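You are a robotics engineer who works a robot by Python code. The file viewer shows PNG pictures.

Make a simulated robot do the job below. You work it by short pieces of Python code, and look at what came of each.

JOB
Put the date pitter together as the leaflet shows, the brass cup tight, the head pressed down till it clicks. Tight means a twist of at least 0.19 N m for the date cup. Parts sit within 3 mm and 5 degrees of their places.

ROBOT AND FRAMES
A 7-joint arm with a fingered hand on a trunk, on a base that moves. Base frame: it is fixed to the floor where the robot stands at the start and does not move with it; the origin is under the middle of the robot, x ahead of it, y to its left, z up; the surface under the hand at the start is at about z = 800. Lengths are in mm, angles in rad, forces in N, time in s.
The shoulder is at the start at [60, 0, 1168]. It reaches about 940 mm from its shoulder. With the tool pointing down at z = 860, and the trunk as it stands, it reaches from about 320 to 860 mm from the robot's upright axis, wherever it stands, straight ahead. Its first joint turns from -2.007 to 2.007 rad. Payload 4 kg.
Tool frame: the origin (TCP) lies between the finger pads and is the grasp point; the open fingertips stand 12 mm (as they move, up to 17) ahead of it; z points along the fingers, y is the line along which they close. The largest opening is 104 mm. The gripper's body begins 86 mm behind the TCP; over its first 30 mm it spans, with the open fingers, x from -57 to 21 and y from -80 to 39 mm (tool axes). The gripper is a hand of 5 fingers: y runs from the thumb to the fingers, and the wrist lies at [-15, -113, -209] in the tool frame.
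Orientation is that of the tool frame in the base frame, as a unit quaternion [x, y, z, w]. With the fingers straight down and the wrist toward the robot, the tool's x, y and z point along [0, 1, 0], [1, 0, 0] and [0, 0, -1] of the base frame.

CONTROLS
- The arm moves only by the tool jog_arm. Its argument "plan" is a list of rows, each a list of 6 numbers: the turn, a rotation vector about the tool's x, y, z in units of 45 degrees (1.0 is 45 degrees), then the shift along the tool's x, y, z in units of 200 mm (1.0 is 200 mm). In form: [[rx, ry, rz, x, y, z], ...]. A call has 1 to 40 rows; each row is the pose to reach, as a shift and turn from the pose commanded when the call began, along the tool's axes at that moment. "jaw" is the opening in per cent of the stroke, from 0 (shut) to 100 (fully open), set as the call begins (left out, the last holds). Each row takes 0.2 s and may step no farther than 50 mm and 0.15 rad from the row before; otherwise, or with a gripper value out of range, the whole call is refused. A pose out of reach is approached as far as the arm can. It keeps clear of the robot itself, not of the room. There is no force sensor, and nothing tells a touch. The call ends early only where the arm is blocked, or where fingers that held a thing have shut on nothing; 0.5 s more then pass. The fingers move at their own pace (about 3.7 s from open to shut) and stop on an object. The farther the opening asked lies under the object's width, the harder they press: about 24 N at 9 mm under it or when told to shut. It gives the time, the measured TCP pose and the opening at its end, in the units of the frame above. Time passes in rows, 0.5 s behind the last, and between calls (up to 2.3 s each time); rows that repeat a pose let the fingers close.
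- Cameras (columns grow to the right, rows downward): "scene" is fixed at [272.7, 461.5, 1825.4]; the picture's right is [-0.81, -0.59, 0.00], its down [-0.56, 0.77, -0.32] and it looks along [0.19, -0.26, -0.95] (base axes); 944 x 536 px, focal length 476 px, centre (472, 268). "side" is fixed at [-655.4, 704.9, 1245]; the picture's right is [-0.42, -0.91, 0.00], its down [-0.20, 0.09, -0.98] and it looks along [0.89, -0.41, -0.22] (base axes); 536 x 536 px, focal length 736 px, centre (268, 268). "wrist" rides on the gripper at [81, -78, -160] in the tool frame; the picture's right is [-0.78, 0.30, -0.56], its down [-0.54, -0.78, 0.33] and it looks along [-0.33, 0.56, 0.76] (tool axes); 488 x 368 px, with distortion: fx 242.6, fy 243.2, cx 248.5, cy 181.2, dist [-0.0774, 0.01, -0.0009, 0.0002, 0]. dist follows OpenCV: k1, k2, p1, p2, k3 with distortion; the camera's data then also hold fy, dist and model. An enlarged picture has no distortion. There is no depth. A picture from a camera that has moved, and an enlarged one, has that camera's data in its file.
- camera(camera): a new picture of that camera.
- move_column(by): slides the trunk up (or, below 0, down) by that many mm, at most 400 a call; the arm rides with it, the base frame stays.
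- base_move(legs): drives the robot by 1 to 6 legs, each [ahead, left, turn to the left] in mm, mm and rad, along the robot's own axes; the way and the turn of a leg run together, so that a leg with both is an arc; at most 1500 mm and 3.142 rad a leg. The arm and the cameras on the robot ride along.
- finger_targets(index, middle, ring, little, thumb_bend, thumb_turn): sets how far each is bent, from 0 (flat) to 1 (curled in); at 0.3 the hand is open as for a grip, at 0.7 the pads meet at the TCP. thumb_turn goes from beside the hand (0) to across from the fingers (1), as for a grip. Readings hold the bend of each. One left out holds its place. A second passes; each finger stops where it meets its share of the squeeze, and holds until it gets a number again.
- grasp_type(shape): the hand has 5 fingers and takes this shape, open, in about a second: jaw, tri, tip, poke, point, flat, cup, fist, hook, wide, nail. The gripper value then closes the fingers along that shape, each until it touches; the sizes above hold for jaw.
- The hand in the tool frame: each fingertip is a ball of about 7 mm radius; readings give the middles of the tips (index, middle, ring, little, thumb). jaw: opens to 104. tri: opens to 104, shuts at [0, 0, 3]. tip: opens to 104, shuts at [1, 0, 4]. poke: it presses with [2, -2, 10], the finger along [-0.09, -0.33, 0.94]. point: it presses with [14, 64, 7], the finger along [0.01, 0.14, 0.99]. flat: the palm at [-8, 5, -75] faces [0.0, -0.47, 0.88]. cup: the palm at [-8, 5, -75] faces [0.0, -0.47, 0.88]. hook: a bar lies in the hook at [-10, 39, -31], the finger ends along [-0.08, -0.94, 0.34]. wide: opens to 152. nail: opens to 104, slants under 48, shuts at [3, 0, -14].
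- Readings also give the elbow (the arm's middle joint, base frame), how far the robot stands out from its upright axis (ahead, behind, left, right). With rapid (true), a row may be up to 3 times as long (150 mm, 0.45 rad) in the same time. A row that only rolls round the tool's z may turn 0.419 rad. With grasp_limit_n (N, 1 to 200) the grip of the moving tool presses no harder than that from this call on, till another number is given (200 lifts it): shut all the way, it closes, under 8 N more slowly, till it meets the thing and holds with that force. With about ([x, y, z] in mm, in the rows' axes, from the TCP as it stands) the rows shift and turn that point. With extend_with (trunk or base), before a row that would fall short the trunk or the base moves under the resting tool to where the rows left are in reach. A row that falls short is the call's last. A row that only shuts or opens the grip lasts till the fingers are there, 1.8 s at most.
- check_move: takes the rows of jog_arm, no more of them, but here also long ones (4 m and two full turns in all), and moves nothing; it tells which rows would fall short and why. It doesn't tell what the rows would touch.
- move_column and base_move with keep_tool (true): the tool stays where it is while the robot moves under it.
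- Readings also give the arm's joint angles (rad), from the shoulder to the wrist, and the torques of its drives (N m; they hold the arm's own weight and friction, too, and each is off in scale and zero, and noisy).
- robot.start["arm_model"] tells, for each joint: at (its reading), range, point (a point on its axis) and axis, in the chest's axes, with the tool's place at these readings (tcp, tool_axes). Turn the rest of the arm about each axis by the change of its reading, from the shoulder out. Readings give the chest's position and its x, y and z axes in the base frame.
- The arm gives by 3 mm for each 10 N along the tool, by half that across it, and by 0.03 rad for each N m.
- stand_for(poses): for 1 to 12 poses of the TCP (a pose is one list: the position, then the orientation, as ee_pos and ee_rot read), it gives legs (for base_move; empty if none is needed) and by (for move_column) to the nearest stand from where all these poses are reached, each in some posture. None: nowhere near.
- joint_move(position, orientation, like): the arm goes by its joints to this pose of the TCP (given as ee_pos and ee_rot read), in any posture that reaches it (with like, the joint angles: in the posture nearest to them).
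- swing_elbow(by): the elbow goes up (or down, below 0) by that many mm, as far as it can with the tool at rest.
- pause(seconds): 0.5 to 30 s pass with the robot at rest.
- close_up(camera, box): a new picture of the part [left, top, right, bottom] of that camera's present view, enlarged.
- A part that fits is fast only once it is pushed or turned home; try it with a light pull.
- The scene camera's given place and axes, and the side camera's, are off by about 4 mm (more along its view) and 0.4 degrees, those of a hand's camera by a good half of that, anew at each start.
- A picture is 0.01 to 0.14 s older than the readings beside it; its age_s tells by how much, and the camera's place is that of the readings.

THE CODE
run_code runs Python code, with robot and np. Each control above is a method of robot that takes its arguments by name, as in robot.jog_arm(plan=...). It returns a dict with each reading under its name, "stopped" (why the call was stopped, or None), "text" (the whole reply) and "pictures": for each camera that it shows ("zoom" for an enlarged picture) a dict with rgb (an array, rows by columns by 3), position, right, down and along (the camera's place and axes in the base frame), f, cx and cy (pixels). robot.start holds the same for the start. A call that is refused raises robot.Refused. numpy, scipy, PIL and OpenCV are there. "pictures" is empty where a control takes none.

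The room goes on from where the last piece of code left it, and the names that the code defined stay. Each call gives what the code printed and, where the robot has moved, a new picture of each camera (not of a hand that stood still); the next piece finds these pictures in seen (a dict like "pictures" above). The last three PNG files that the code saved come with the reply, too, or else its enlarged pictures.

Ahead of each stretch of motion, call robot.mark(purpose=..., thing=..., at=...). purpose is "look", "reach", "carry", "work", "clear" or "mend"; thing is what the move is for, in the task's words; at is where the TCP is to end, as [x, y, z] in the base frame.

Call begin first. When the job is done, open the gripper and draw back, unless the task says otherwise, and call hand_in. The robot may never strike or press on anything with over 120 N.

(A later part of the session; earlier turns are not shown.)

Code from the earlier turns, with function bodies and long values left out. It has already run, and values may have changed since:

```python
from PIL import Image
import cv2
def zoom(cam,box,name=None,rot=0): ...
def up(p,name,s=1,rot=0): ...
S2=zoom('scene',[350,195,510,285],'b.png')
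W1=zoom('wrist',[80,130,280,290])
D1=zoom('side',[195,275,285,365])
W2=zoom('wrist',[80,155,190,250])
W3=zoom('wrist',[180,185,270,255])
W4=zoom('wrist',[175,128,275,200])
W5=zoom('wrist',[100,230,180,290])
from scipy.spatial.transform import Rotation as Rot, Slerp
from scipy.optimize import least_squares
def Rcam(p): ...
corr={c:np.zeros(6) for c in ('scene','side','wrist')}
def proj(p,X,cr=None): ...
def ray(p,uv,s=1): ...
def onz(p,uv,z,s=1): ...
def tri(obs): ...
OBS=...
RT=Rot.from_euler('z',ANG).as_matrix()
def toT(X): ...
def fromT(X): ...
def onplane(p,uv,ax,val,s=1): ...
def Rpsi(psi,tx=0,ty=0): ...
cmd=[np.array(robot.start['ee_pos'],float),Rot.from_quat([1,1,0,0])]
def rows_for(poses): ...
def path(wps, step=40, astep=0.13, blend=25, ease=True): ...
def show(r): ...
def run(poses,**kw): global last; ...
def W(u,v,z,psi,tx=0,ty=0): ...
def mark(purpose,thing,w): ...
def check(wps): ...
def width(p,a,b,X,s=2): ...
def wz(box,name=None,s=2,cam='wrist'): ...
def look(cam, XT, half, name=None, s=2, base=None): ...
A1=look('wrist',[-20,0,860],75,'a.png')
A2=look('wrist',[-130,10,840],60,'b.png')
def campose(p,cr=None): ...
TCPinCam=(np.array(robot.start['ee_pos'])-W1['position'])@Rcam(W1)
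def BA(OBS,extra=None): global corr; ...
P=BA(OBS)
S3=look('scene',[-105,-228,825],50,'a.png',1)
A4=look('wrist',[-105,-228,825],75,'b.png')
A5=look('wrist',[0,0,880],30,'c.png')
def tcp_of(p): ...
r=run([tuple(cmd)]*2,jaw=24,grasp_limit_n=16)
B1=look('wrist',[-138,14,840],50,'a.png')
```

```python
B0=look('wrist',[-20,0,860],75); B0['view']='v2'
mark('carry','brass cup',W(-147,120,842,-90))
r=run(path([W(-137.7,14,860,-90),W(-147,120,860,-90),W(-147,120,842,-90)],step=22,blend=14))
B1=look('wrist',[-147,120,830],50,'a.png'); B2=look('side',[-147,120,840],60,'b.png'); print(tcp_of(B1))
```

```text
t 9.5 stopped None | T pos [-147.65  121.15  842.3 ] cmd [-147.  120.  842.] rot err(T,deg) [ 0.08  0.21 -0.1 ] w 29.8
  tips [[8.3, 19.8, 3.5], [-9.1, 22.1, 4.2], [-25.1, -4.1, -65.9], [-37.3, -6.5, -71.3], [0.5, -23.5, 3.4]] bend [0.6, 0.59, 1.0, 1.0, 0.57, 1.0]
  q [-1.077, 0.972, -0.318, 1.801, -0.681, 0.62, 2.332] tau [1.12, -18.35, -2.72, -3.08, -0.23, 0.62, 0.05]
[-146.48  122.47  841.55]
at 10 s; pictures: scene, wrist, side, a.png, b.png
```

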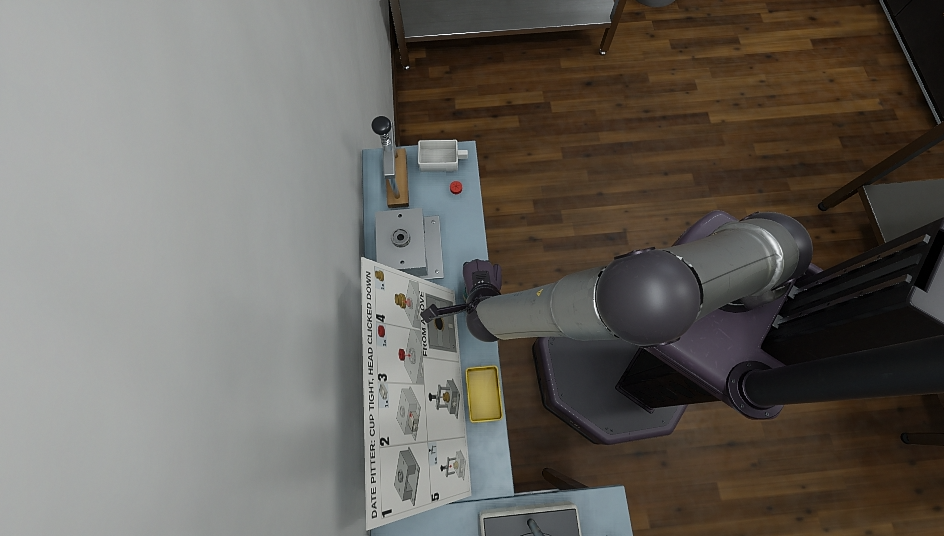

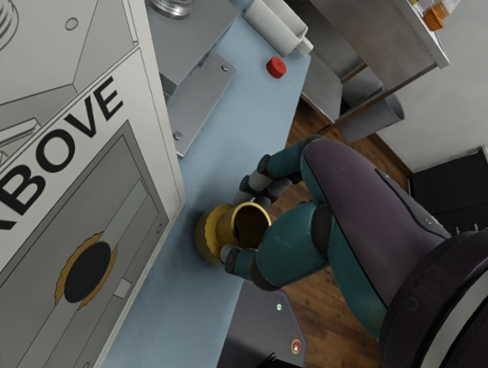

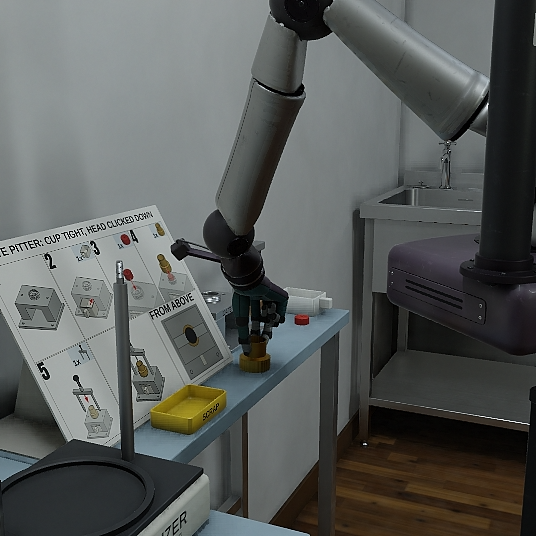

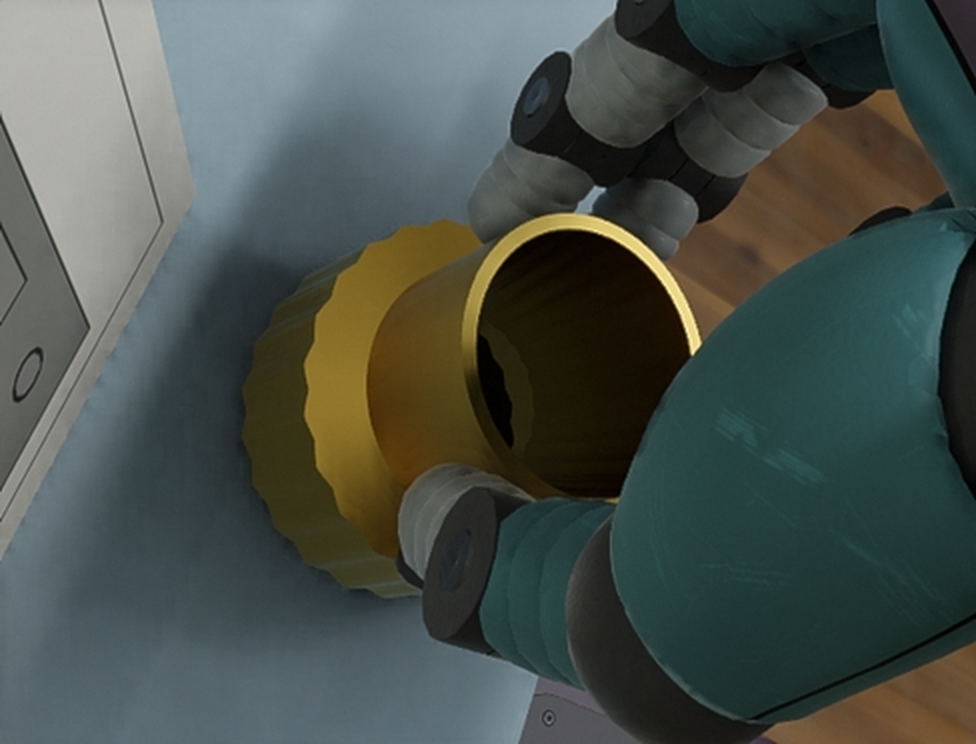

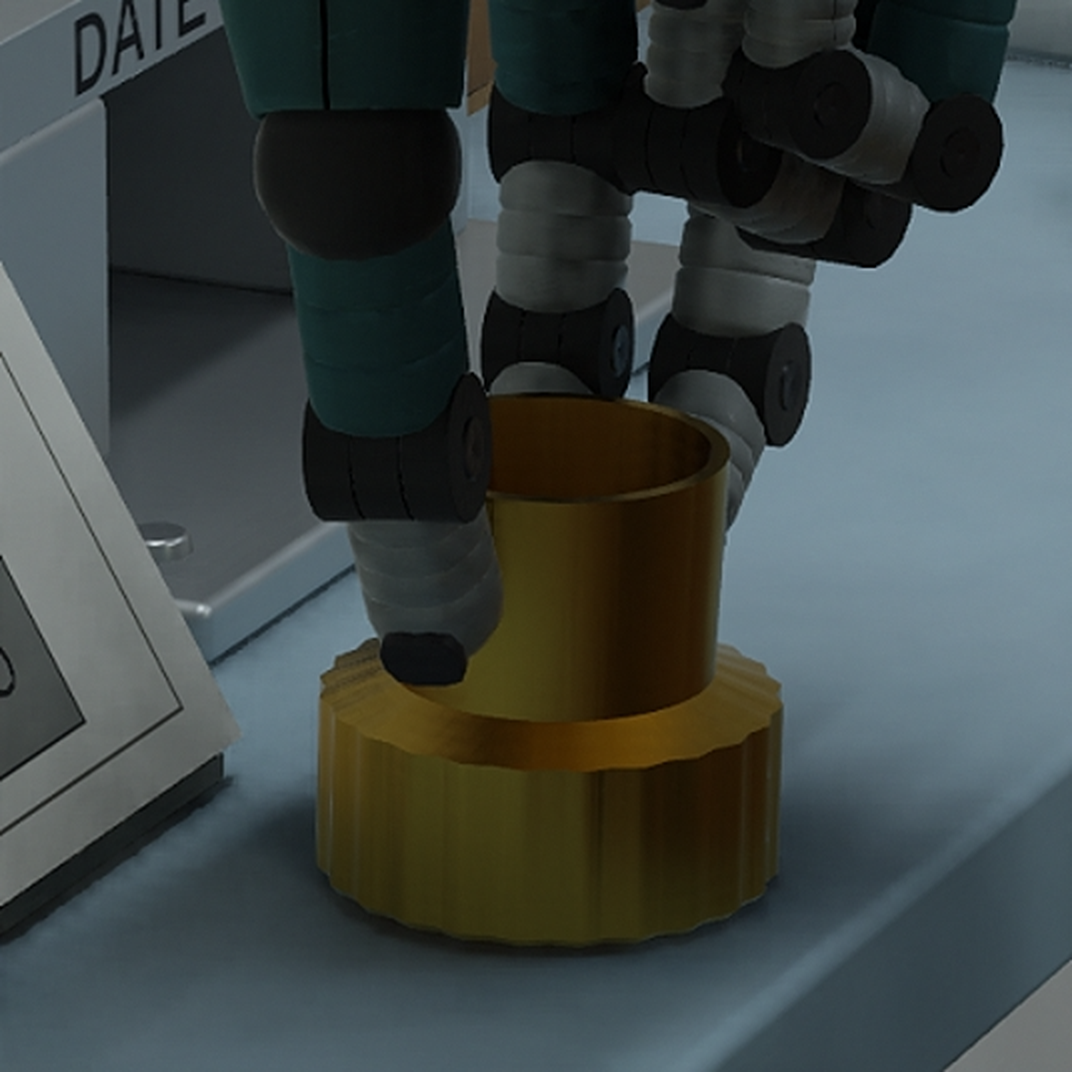

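```python
B3=look('wrist',[-50,0,840],55,'c.png'); B3['view']='v3'
def draw(p,lines,name,s=2,col=(0,255,0)):
    im=np.array(Image.fromarray(p['rgb']).resize((p['rgb'].shape[1]*s,p['rgb'].shape[0]*s),Image.LANCZOS))
    for L in lines:
        uv=proj(p,fromT(L))*s-0.5
        cv2.polylines(im,[np.round(uv*16).astype(np.int32)],False,col,1,cv2.LINE_AA,4)
    Image.fromarray(im).save(name)
def circ(c,r,R=None):
    a=np.linspace(0,2*np.pi,73); X=np.c_[r*np.cos(a),r*np.sin(a),0*a]
    return (X if R is None else R.apply(X))+c
for uv in [(175,71),(635,63),(172,379),(645,368),(151,95),(146,352),(658,85),(665,348)]: print(uv,toT(onz(S3,uv,840.5)))
for uv in [(390,58),(688,355),(262,197),(598,515),(362,57),(251,175),(695,378),(622,513)]: print(uv,toT(onz(A4,uv,840.5,2)))
print('knob',[toT(onz(S3,uv,836)) for uv in [(797,225),(730,196),(730,258)]])
print('slot: R bottom',onplane(D1,(555,653),0,-49,2),'R top',onplane(D1,(553,373),0,-49,2),'L top',onplane(D1,(358,487),0,-49,2))
print('slot wall',[toT(onz(D1,uv,808.8,2)) for uv in [(365,628),(490,644),(545,653)]])
up(B0,'a.png',2)
```

```text
(175, 71) [ -53.25 -265.28  840.5 ]
(635, 63) [-138.03 -259.28  840.5 ]
(172, 379) [ -48.99 -200.61  840.5 ]
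(645, 368) [-134.64 -195.08  840.5 ]
(151, 95) [ -48.55 -260.56  840.5 ]
(146, 352) [ -44.6  -206.62  840.5 ]
(658, 85) [-141.88 -254.2   840.5 ]
(665, 348) [-138.6  -198.88  840.5 ]
(390, 58) [ -52.56 -265.78  840.5 ]
(688, 355) [-138.4  -260.69  840.5 ]
(262, 197) [ -48.77 -201.26  840.5 ]
(598, 515) [-133.71 -195.42  840.5 ]
(362, 57) [ -48.16 -258.85  840.5 ]
(251, 175) [ -45.01 -204.11  840.5 ]
(695, 378) [-142.   -255.82  840.5 ]
(622, 513) [-138.28 -201.14  840.5 ]
knob [array([-165.01, -225.12,  836.  ]), array([-153.27, -232.35,  836.  ]), array([-152.14, -219.3 ,  836.  ])]
slot: R bottom [-49.   -34.36 809.82] R top [-49.   -34.53 856.83] L top [-49.    34.06 856.43]
slot wall [array([-13.24, -36.8 , 808.8 ]), array([-35.8 , -37.32, 808.8 ]), array([-46.1, -36.6, 808.8])]
at 10 s; pictures: c.png, a.png
```

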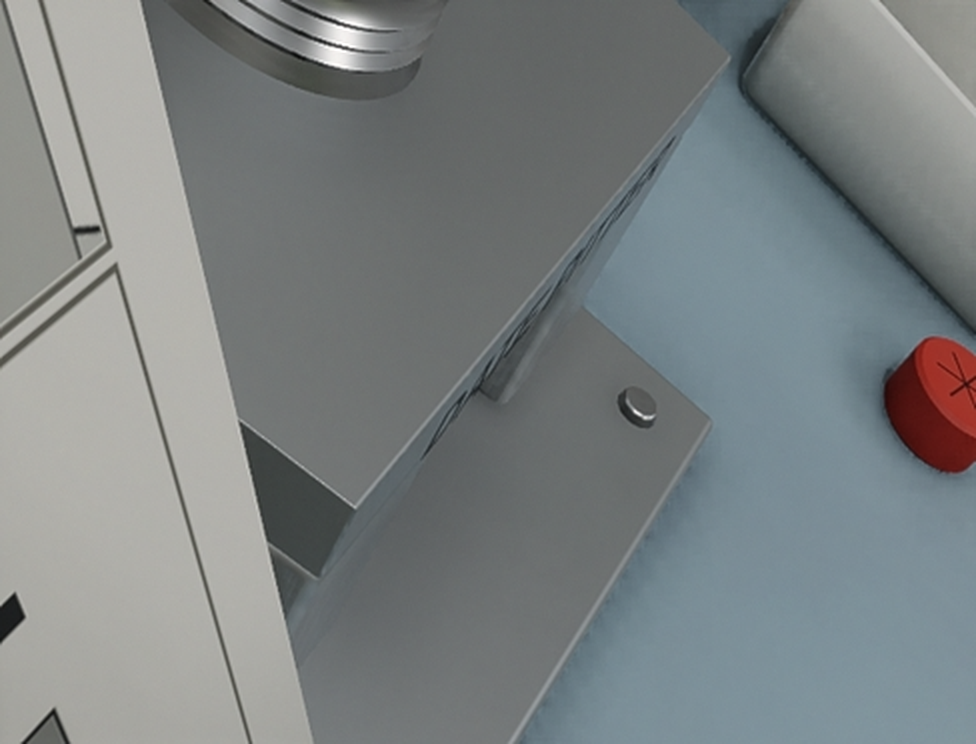

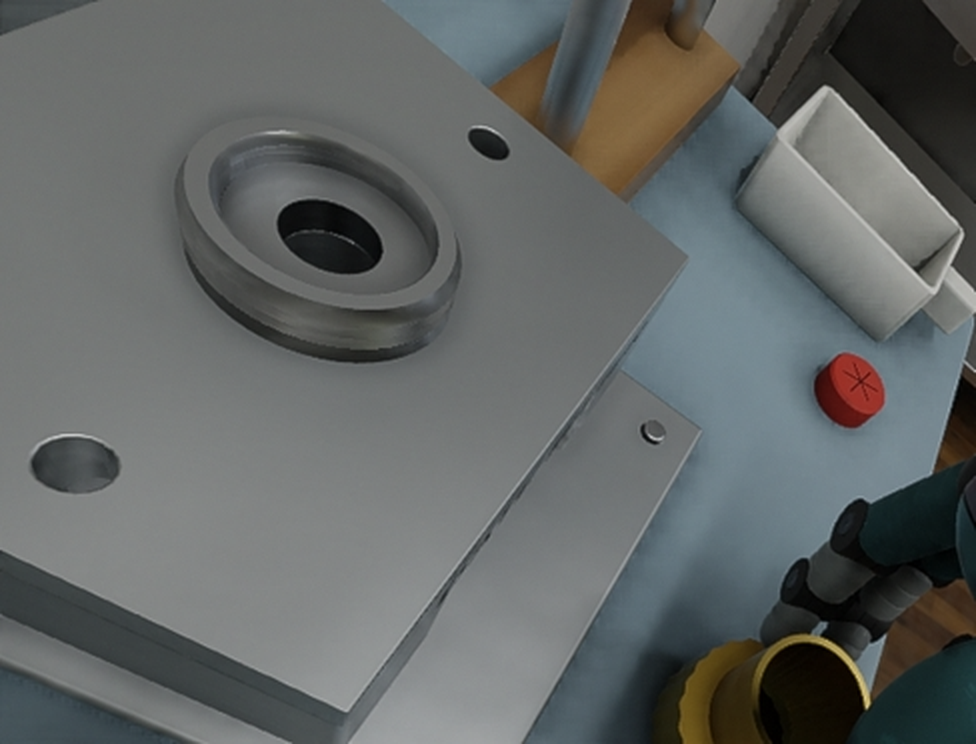

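```python
for n,uv in {'FR':(689,257),'FL':(348,712),'hL':(75,463),'hR':(489,142.5),'bR':(654.5,430.5),'red':(860.5,381),'wFR':(739,67)}.items(): OBS[n].append((B0,uv,2))
for n,uv in {'FR':(730,58),'FL':(356,507),'bR':(640,402.5),'red':(965,384)}.items(): OBS[n].append((B3,uv,2))
mark('clear','brass cup',W(-147,120,885,-90))
r=run([tuple(cmd)],jaw=50)
mark('reach','drawer',W(-117.3,-228.7,830,-93.75))
r=run(path([W(-147,120,890,-90),W(-117.3,-228.7,890,-93.75),W(-117.3,-228.7,866,-93.75)],step=42,blend=22),jaw=84)
C1=look('wrist',[-100,-230,835],60,'a.png'); C2=look('side',[-110,-230,860],70,'b.png'); print(tcp_of(C1))
```

```text
t 11.1 stopped None | T pos [-147.92  120.99  842.6 ] cmd [-147.  120.  842.] rot err(T,deg) [ 0.08  0.21 -0.1 ] w 51.8
  tips [[8.9, 32.9, 3.8], [-9.9, 34.7, 3.4], [-24.1, -6.7, -56.2], [-36.5, -8.9, -62.3], [-1.0, -34.1, 3.1]] bend [0.5, 0.49, 0.96, 0.97, 0.5, 1.0]
  q [-1.075, 0.97, -0.318, 1.801, -0.681, 0.62, 2.33] tau [0.72, -17.19, -2.48, -2.76, -0.29, 0.41, 0.08]
t 14.2 stopped None | T pos [-117.77 -228.25  867.1 ] cmd [-117.3 -228.7  866. ] rot err(T,deg) [ 0.09  0.21 -0.23] w 88.7
  tips [[9.7, 50.0, 4.5], [-9.4, 50.7, 4.4], [-24.7, -7.1, -54.7], [-36.5, -8.9, -62.3], [0.1, -51.6, 2.9]] bend [0.36, 0.36, 0.95, 0.97, 0.36, 0.98]
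  q [-0.29, 1.1, -0.262, 1.304, -0.679, 0.557, 1.669] tau [0.49, -21.56, -2.6, -5.35, -0.43, -0.21, 0.1]
[-115.98 -226.93  866.18]
at 14 s; pictures: scene, wrist, side, a.png, b.png
```

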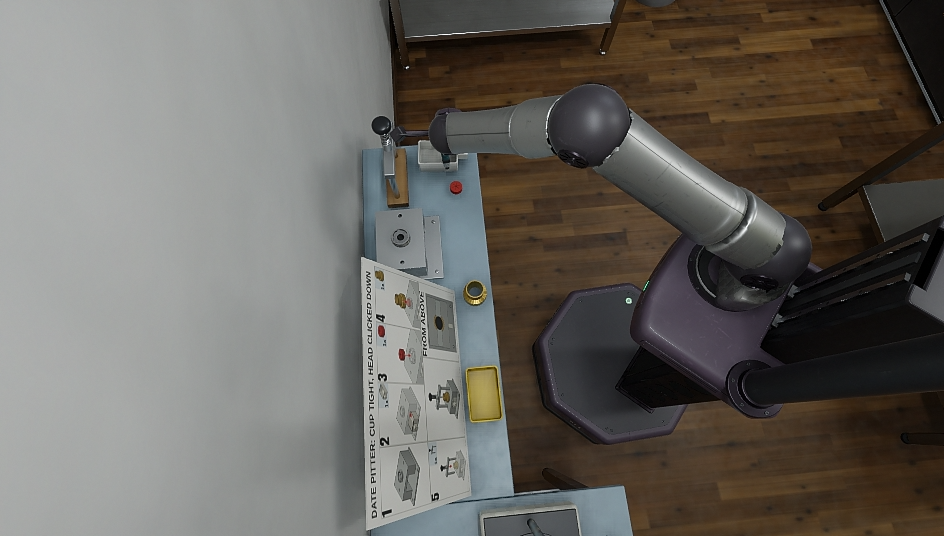

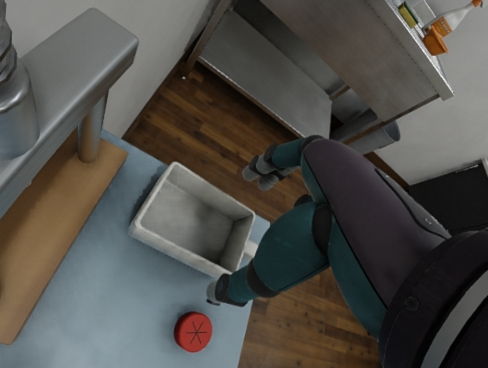

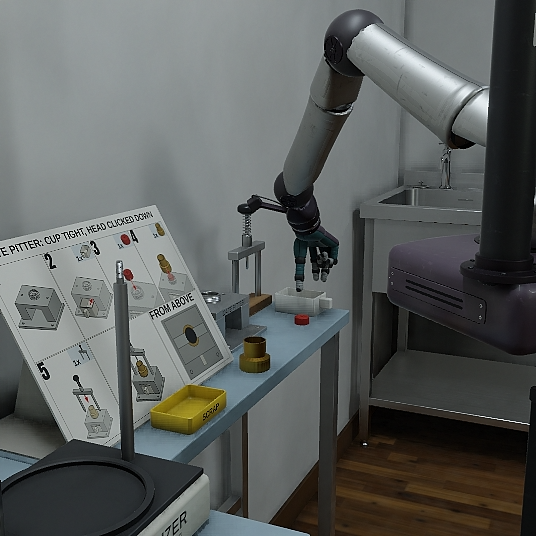

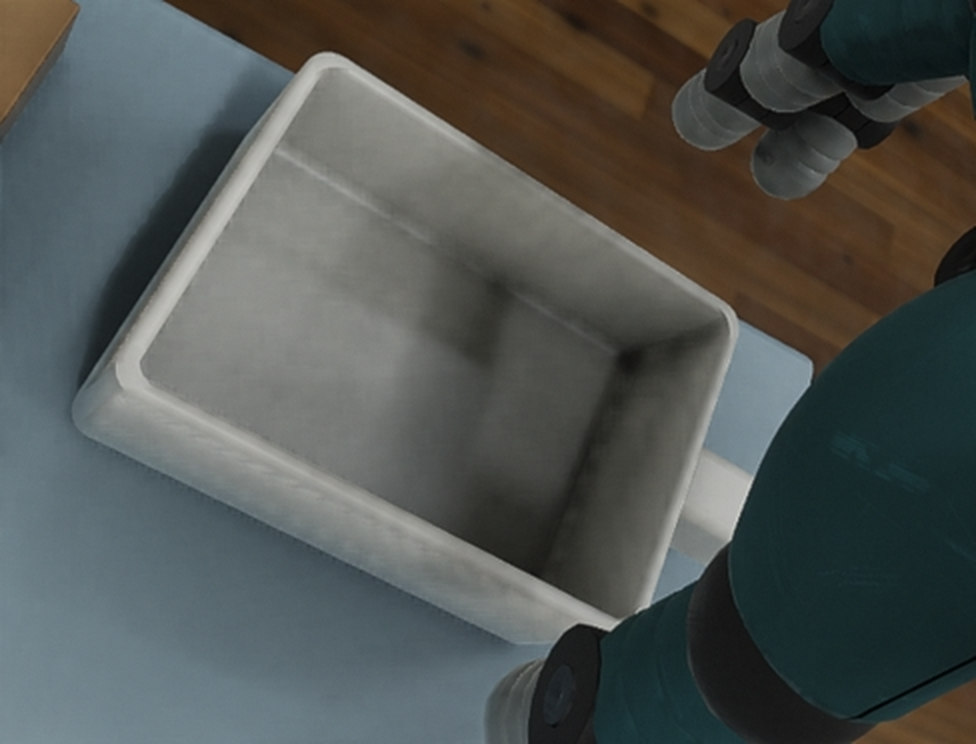

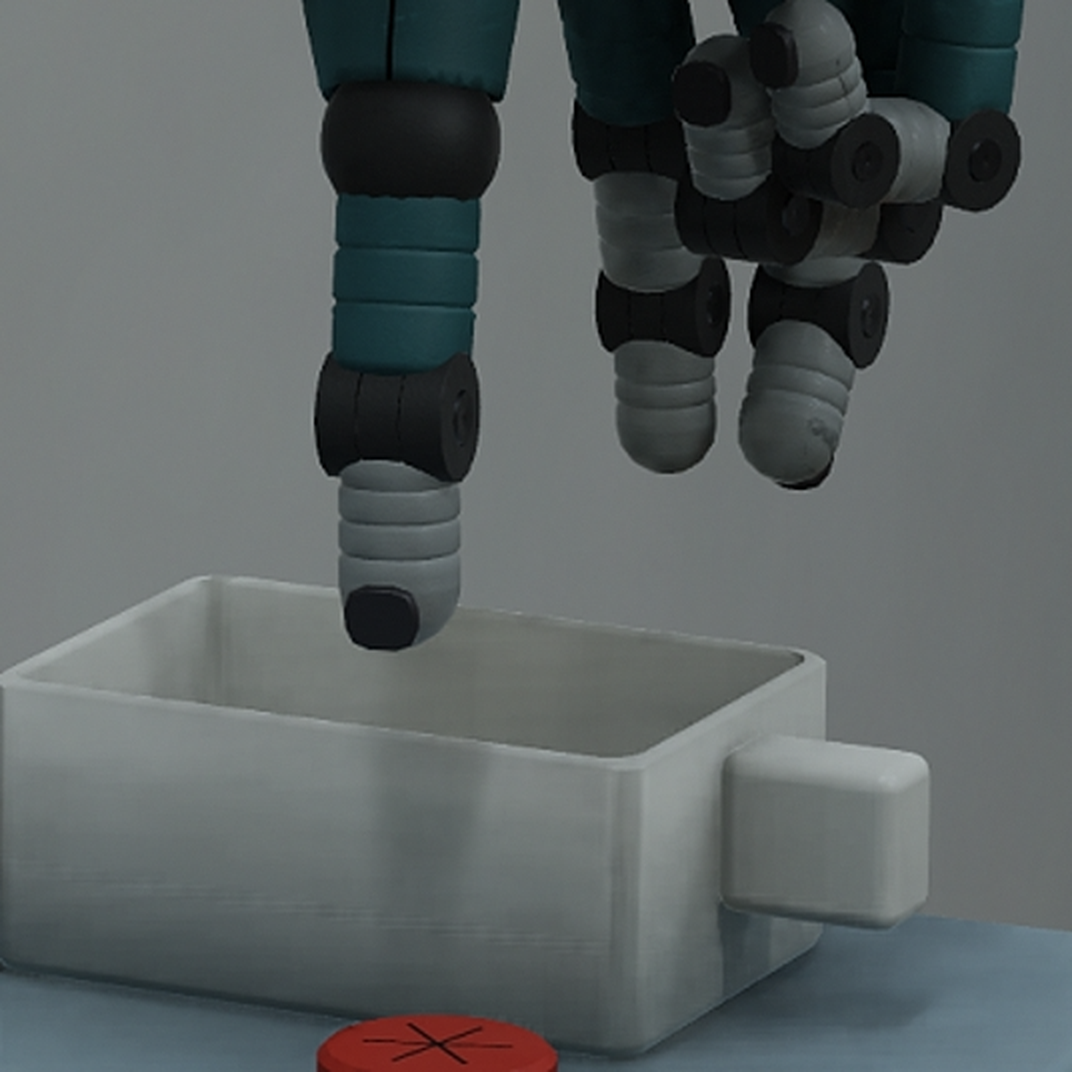

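```python
D3b=wz([190,198,310,318],'a.png',2,'side')
E=look('scene',[-15,-170,1025],45,'b.png',1)
C1['view']='v4'
C3=look('wrist',[-130,-147,815],28,'c.png'); C3['view']='v4'
C4=wz([0,0,170,190]); C4['view']='v4'
print(toT(C1['position']))
for uv in [(345,57),(722,301),(135,391),(590,622),(308,62),(118,360),(738,335),(650,602)]: print(uv,toT(onz(C1,uv,840.5,2)))
```

```text
[ -30.27 -155.7  1026.9 ]
(345, 57) [ -53.78 -264.21  840.5 ]
(722, 301) [-135.5  -258.52  840.5 ]
(135, 391) [ -49.28 -201.27  840.5 ]
(590, 622) [-127.44 -195.92  840.5 ]
(308, 62) [ -48.94 -259.95  840.5 ]
(118, 360) [ -45.36 -204.2   840.5 ]
(738, 335) [-140.75 -253.81  840.5 ]
(650, 602) [-137.16 -202.44  840.5 ]
at 14 s; pictures: a.png, b.png, c.png
```

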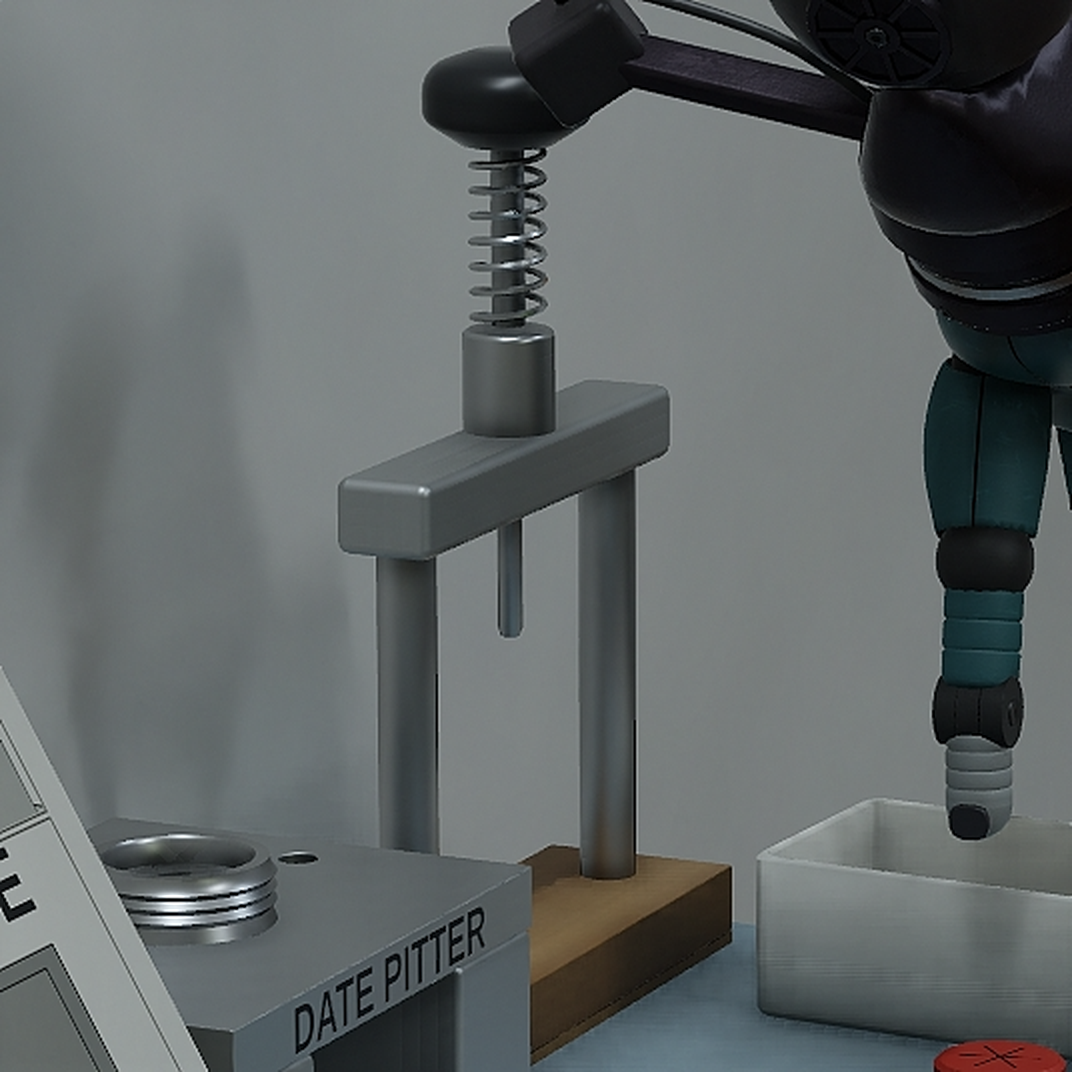

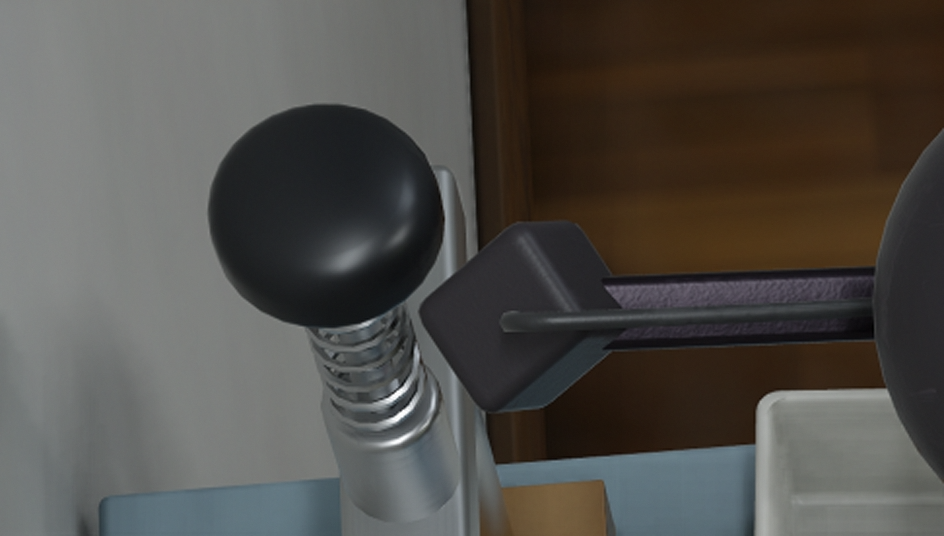

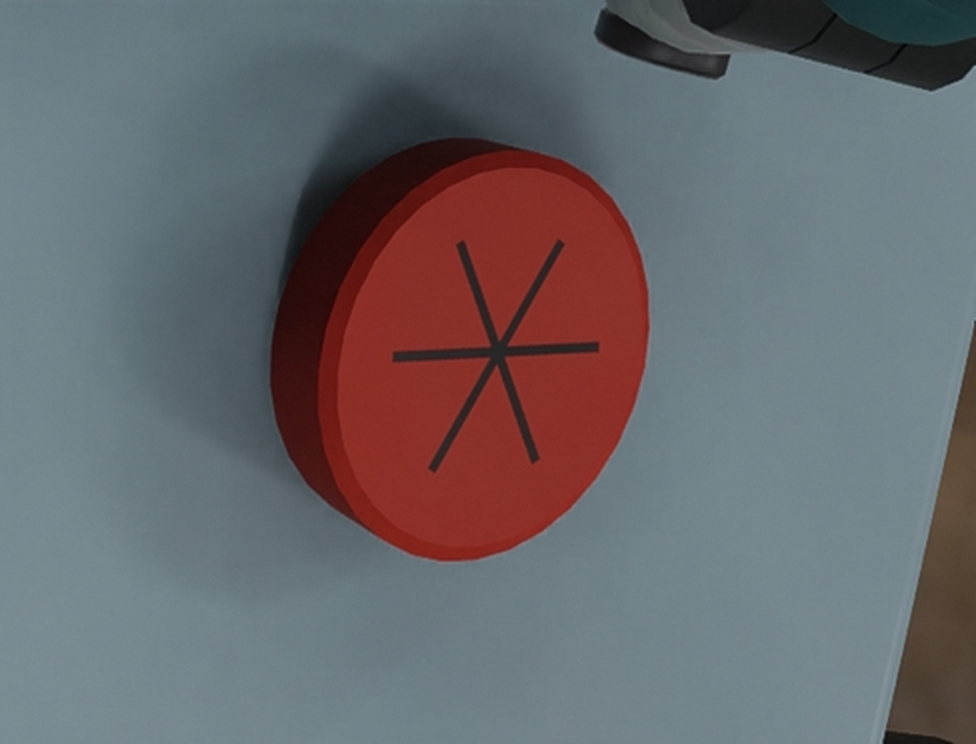

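```python
OBS['red'].append((C3,(498,352),2))
r=run(path([W(-118,-229.2,831,-93.75)],step=25))
r=run([tuple(cmd)],jaw=48,grasp_limit_n=20)
C5=look('wrist',[-100,-230,835],60,'a.png'); C6=look('side',[-110,-230,840],70,'b.png'); print(tcp_of(C5))
```

```text
t 15.3 stopped None | T pos [-118.45 -229.92  831.8 ] cmd [-118.  -229.2  831. ] rot err(T,deg) [ 0.09  0.21 -0.23] w 88.7
  tips [[9.7, 50.0, 4.5], [-9.4, 50.7, 4.4], [-24.7, -7.1, -54.7], [-36.5, -8.9, -62.3], [0.1, -51.6, 2.9]] bend [0.36, 0.36, 0.95, 0.97, 0.36, 0.98]
  q [-0.3, 1.182, -0.288, 1.274, -0.681, 0.513, 1.71] tau [0.25, -21.84, -2.94, -4.85, -0.37, -0.12, 0.11]
t 16.9 stopped None | T pos [-118.5  -230.14  832.  ] cmd [-118.  -229.2  831. ] rot err(T,deg) [ 0.04  0.11 -0.23] w 57.0
  tips [[8.7, 35.4, 4.0], [-9.1, 36.7, 4.6], [-23.7, -6.6, -61.8], [-36.0, -8.2, -67.9], [0.0, -38.3, 3.2]] bend [0.47, 0.47, 1.0, 1.0, 0.49, 1.0]
  q [-0.3, 1.18, -0.288, 1.274, -0.681, 0.513, 1.71] tau [0.81, -22.51, -2.29, -5.05, -0.3, -0.09, 0.06]
[-117.91 -229.46  831.4 ]
at 17 s; pictures: scene, wrist, side, a.png, b.png
```

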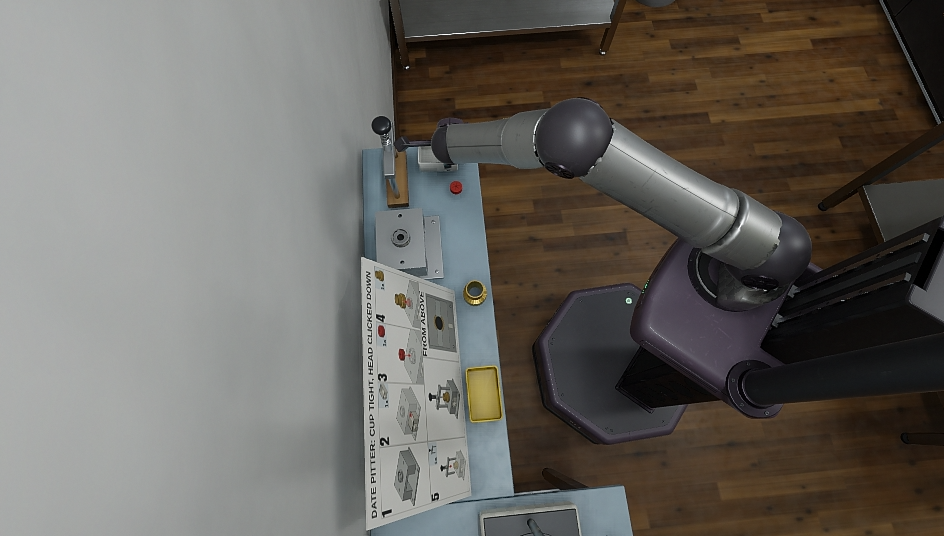

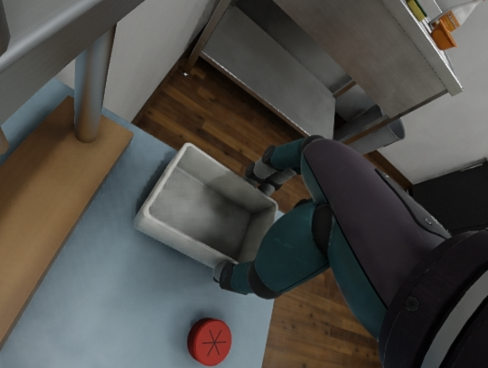

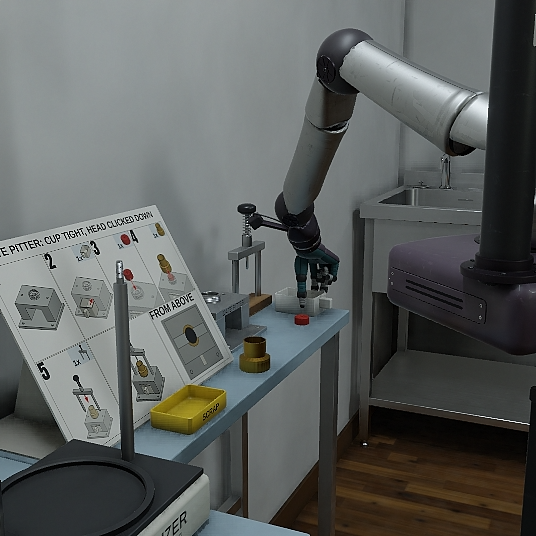

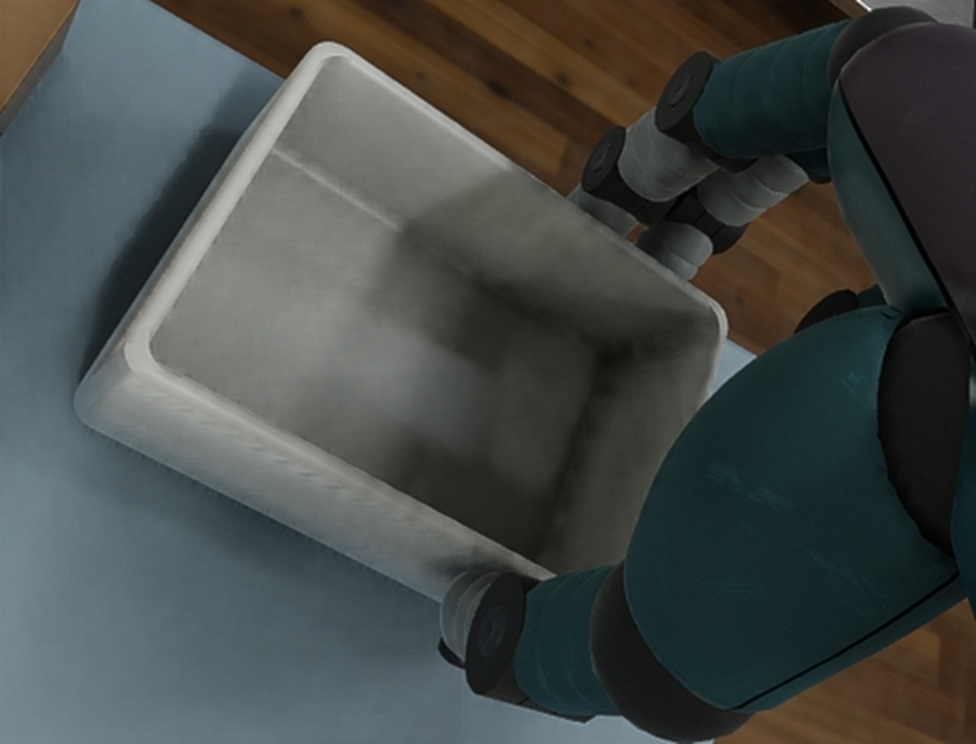

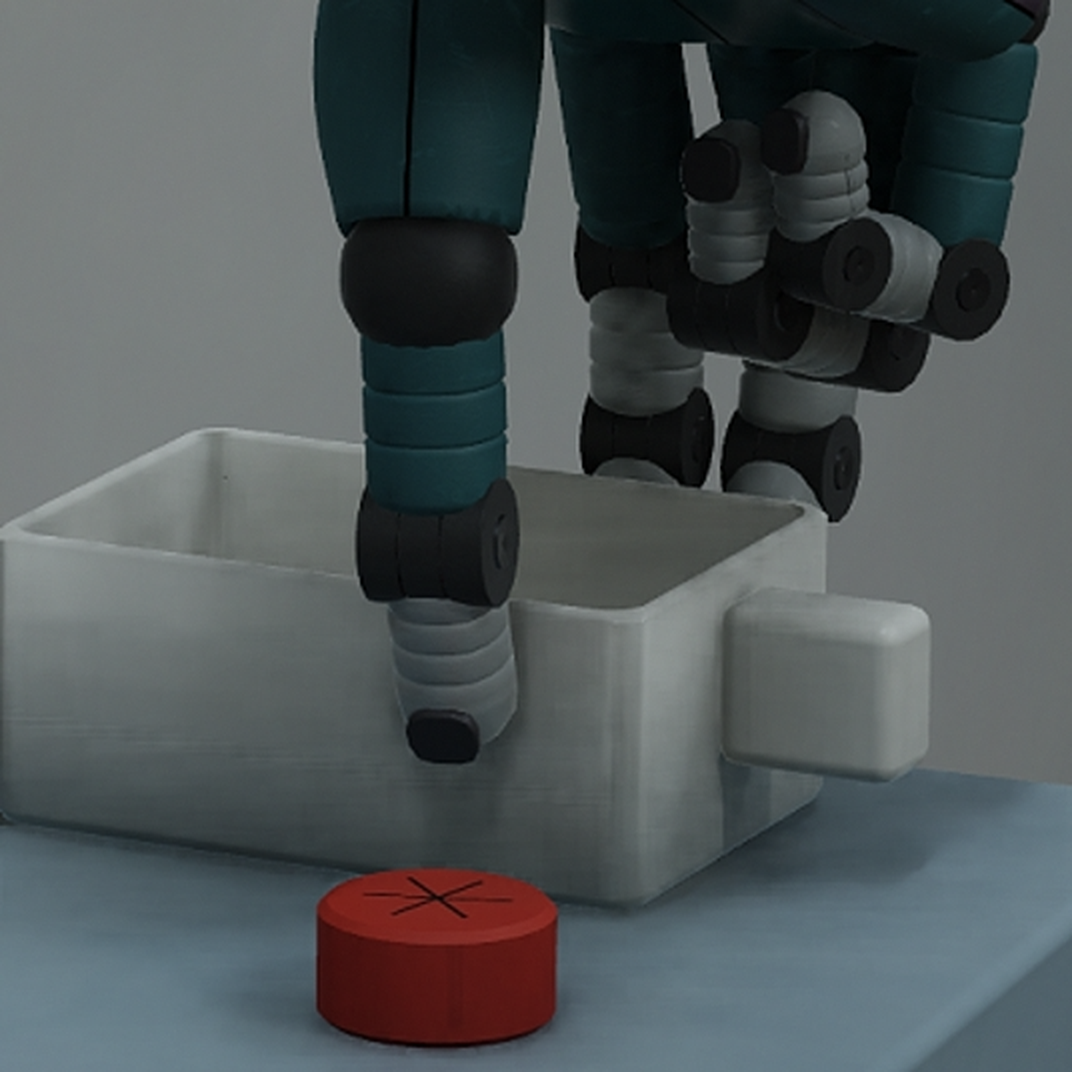

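```python
C5['view']='v5'
C7=wz([0,20,260,368]); C7['view']='v5'
mark('carry','drawer',W(-76,-1.5,841,-90))
r=run(path([W(-123,-229,850,-93.75),W(-136,-215,868,-93.5),W(-136,-30,868,-90),W(-129,-1.8,844,-90)],step=32,blend=20))
E1=look('wrist',[-75,-1,850],70,'a.png'); E2=look('side',[-95,-1,840],70,'b.png'); print(tcp_of(E1)); E1['view']='v6'
E3=look('scene',[-75,-1,850],55,'c.png',1)
```

```text
t 19.7 stopped None | T pos [-130.13   -1.81  844.8 ] cmd [-129.    -1.8  844. ] rot err(T,deg) [0.   0.   0.04] w 57.0
  tips [[8.7, 35.4, 4.0], [-9.1, 36.7, 4.6], [-24.8, -3.5, -64.9], [-36.9, -5.5, -70.9], [0.0, -38.3, 3.2]] bend [0.47, 0.47, 1.0, 1.0, 0.48, 1.0]
  q [-0.852, 1.016, -0.405, 1.723, -0.698, 0.48, 2.117] tau [0.58, -17.97, -2.92, -3.49, -0.19, 0.18, 0.12]
[-128.65   -0.7   842.57]
at 20 s; pictures: scene, wrist, side, a.png, b.png, c.png
```

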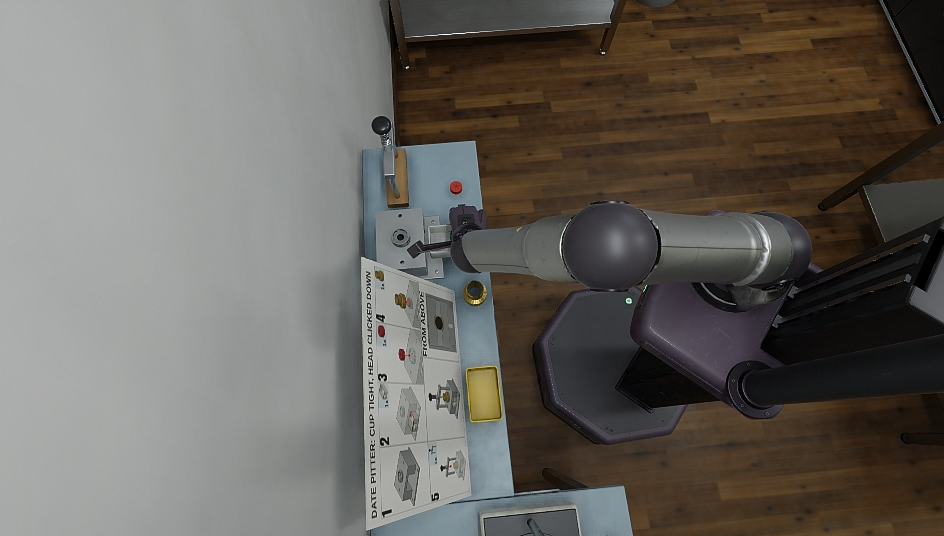

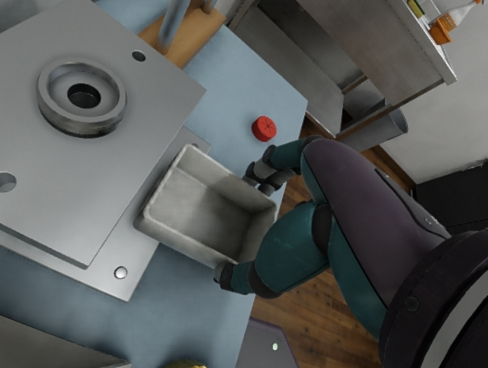

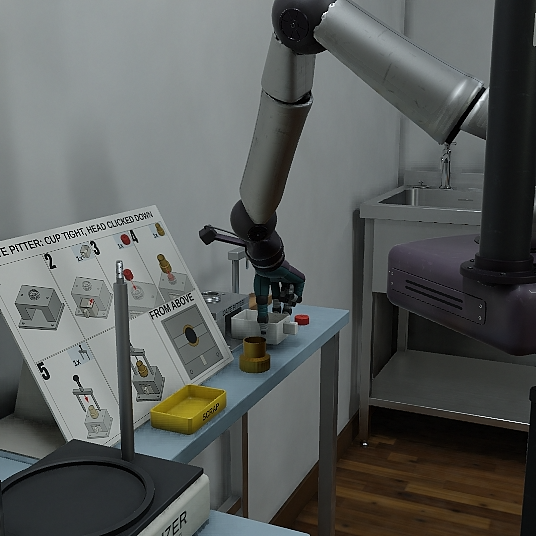

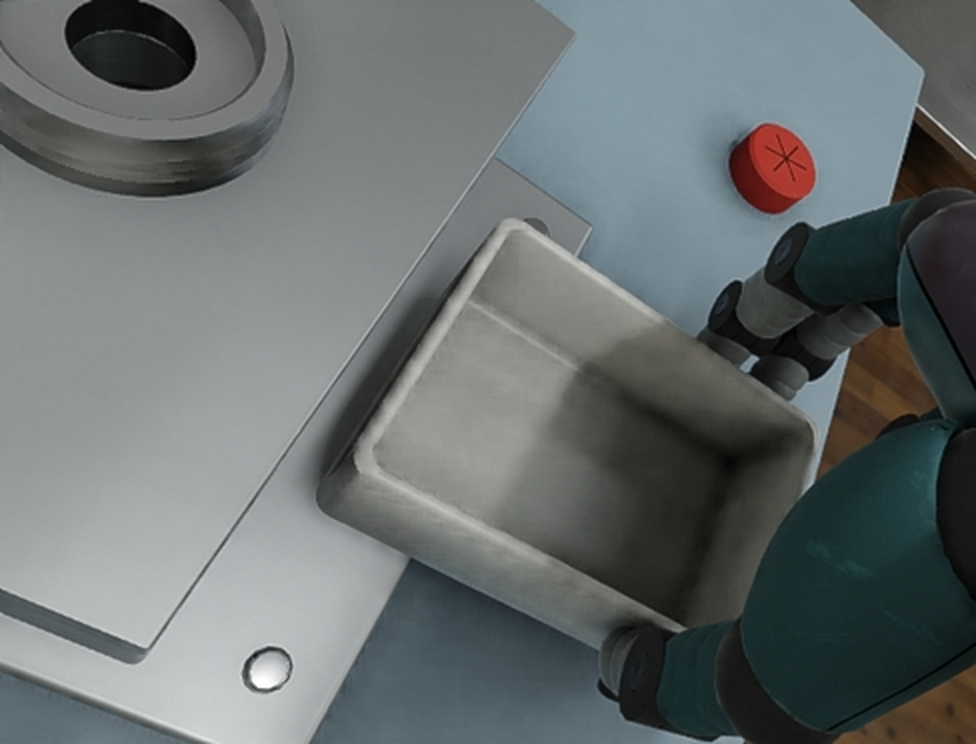

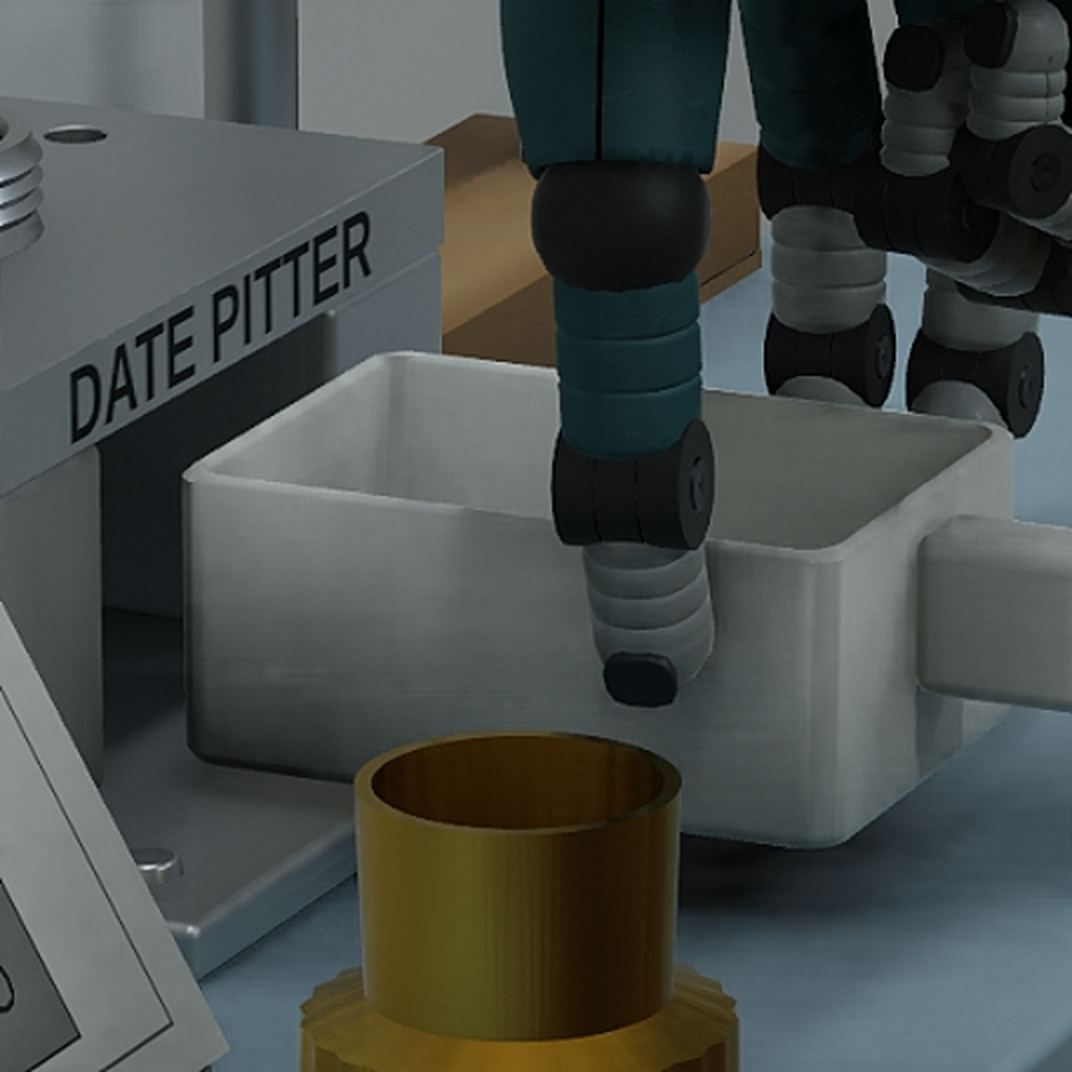

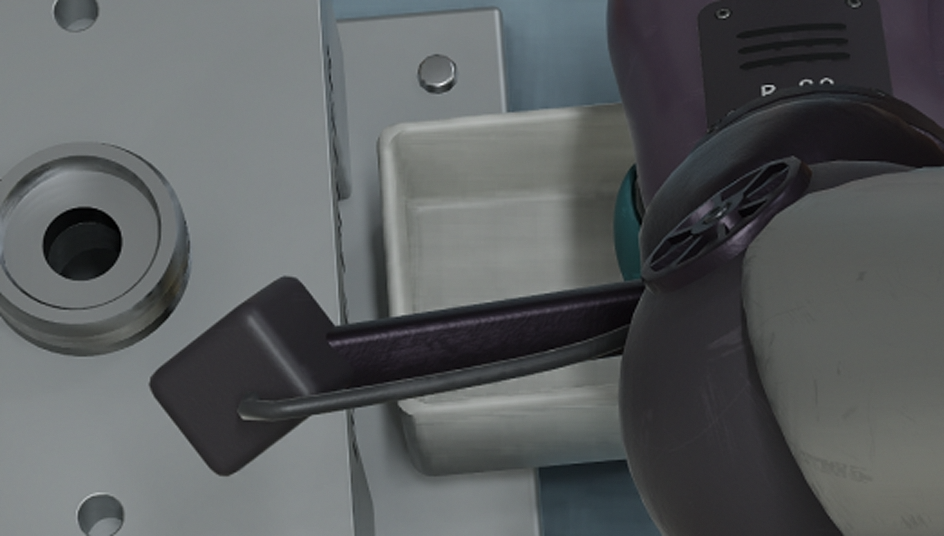

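```python
for n,uv in {'FR':(576,34),'FL':(147,649),'bL':(268,668),'red':(786.5,157.5)}.items(): OBS[n].append((E1,uv,2))
OBS['wFR'].append((C1,(80,6),2))
P=BA(OBS)
for n in P: print(n,toT(P[n]))
CB=toT((P['hL']+P['hR'])/2); print('centre',CB)
zt=852
for uv in [(525,222),(805,412),(372,472),(640,622),(497,226),(357,447)]: print(uv,toT(onz(E1,uv,zt,2)))
for uv in [(400,122),(615,102),(420,415),(610,403),(377,145),(386,310)]: print(uv,toT(onz(E3,uv,zt)))
for uv in [(210,484),(810,563),(210,763),(810,848)]: print(uv,onplane(E2,uv,1,31,2))
for uv in [(410,351),(990,421)]: print(uv,onplane(E2,uv,1,-33,2))
print('leaflet edge',[onplane(B3,uv,1,105,2) for uv in [(150,0),(313,743)]],[onplane(S2,uv,1,105) for uv in [(75,370),(525,534)]])
```

```text
cost 48.04387688205165 181 2.8777882203395158
scene [-0.22  0.1  -0.08] [ -0.61   0.85 -10.33]
side [-0.07 -0.03 -0.  ] [-1.61  1.05  7.8 ]
wrist [-0.01  0.02 -0.07] [0.37 0.31 1.63]
v0 [ 0.   -0.02  0.  ] [-0.01 -0.01 -0.13]
v1 [0.04 0.07 0.02] [-0.42 -0.28 -0.97]
v2 [-0.02 -0.03  0.02] [ 0.56  1.11 -0.29]
v3 [-0.03 -0.03 -0.04] [-0.36 -0.36  0.32]
v4 [0.   0.   0.04] [ 0.13 -0.27  0.49]
v6 [ 0.01  0.02 -0.03] [ 0.05 -0.26  0.56]
BR [ 54.88 -71.2  868.88]
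FR [-49.07 -70.93 868.9 ]
FL [-49.18  68.64 868.95]
hL [  0.63  53.75 869.  ]
hR [  0.64 -56.23 869.03]
bL [-69.46  60.6  809.22]
bR [-69.25 -63.19 809.26]
red [-130.05 -147.39  814.66]
cup [-138.71   13.98  849.28]
wFL [ -15.   -111.1   819.07]
wFR [ -14.36 -260.3   819.02]
wBL [  34.8  -111.86  819.07]
knob [  10.63 -186.09 1019.8 ]
centre [  0.64  -1.24 869.01]
(525, 222) [-62.44 -32.58 852.  ]
(805, 412) [-144.11  -33.33  852.  ]
(372, 472) [-62.8   30.34 852.  ]
(640, 622) [-121.28   31.56  852.  ]
(497, 226) [-58.01 -27.58 852.  ]
(357, 447) [-58.43  27.74 852.  ]
(400, 122) [-62.82 -32.91 852.  ]
(615, 102) [-107.4   -33.34  852.  ]
(420, 415) [-62.72  31.89 852.  ]
(610, 403) [-101.26   32.82  852.  ]
(377, 145) [-57.77 -28.19 852.  ]
(386, 310) [-57.31   8.46 852.  ]
(210, 484) [-63.51  31.   850.27]
(810, 563) [-148.43   31.    850.23]
(210, 763) [-63.06  31.   812.17]
(810, 848) [-148.52   31.    812.28]
(410, 351) [-61.83 -33.   851.14]
(990, 421) [-146.78  -33.    851.44]
leaflet edge [array([-29.23, 105.  , 931.37]), array([-60.97, 105.  , 875.02])] [array([  46.58,  105.  , 1054.  ]), array([-73.28, 105.  , 846.72])]
at 20 s; pictures: none, as the robot has not moved
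```

```python
F1=look('side',[0,95,1020],70,'a.png')
print([toT(onz(E3,uv,z)) for uv in [(222,475),(149,385)] for z in (1005,1015)], toT(E1['position']))
print([toT(onz(W1,uv,803,2)) for uv in [(31,613)]], toT(tri([(W1,(31,613),2),(D1,(467,1000),2)])))
```

```text
[array([ -36.6 ,   97.43, 1005.  ]), array([ -37.55,  101.11, 1015.  ]), array([ -25.02,   79.91, 1005.  ]), array([ -26.11,   83.8 , 1015.  ])] [ -49.11   77.14 1003.4 ]
[array([-104.7 ,  108.63,  803.  ])] [-104.57  108.74  804.38]
at 20 s; pictures: a.png
```

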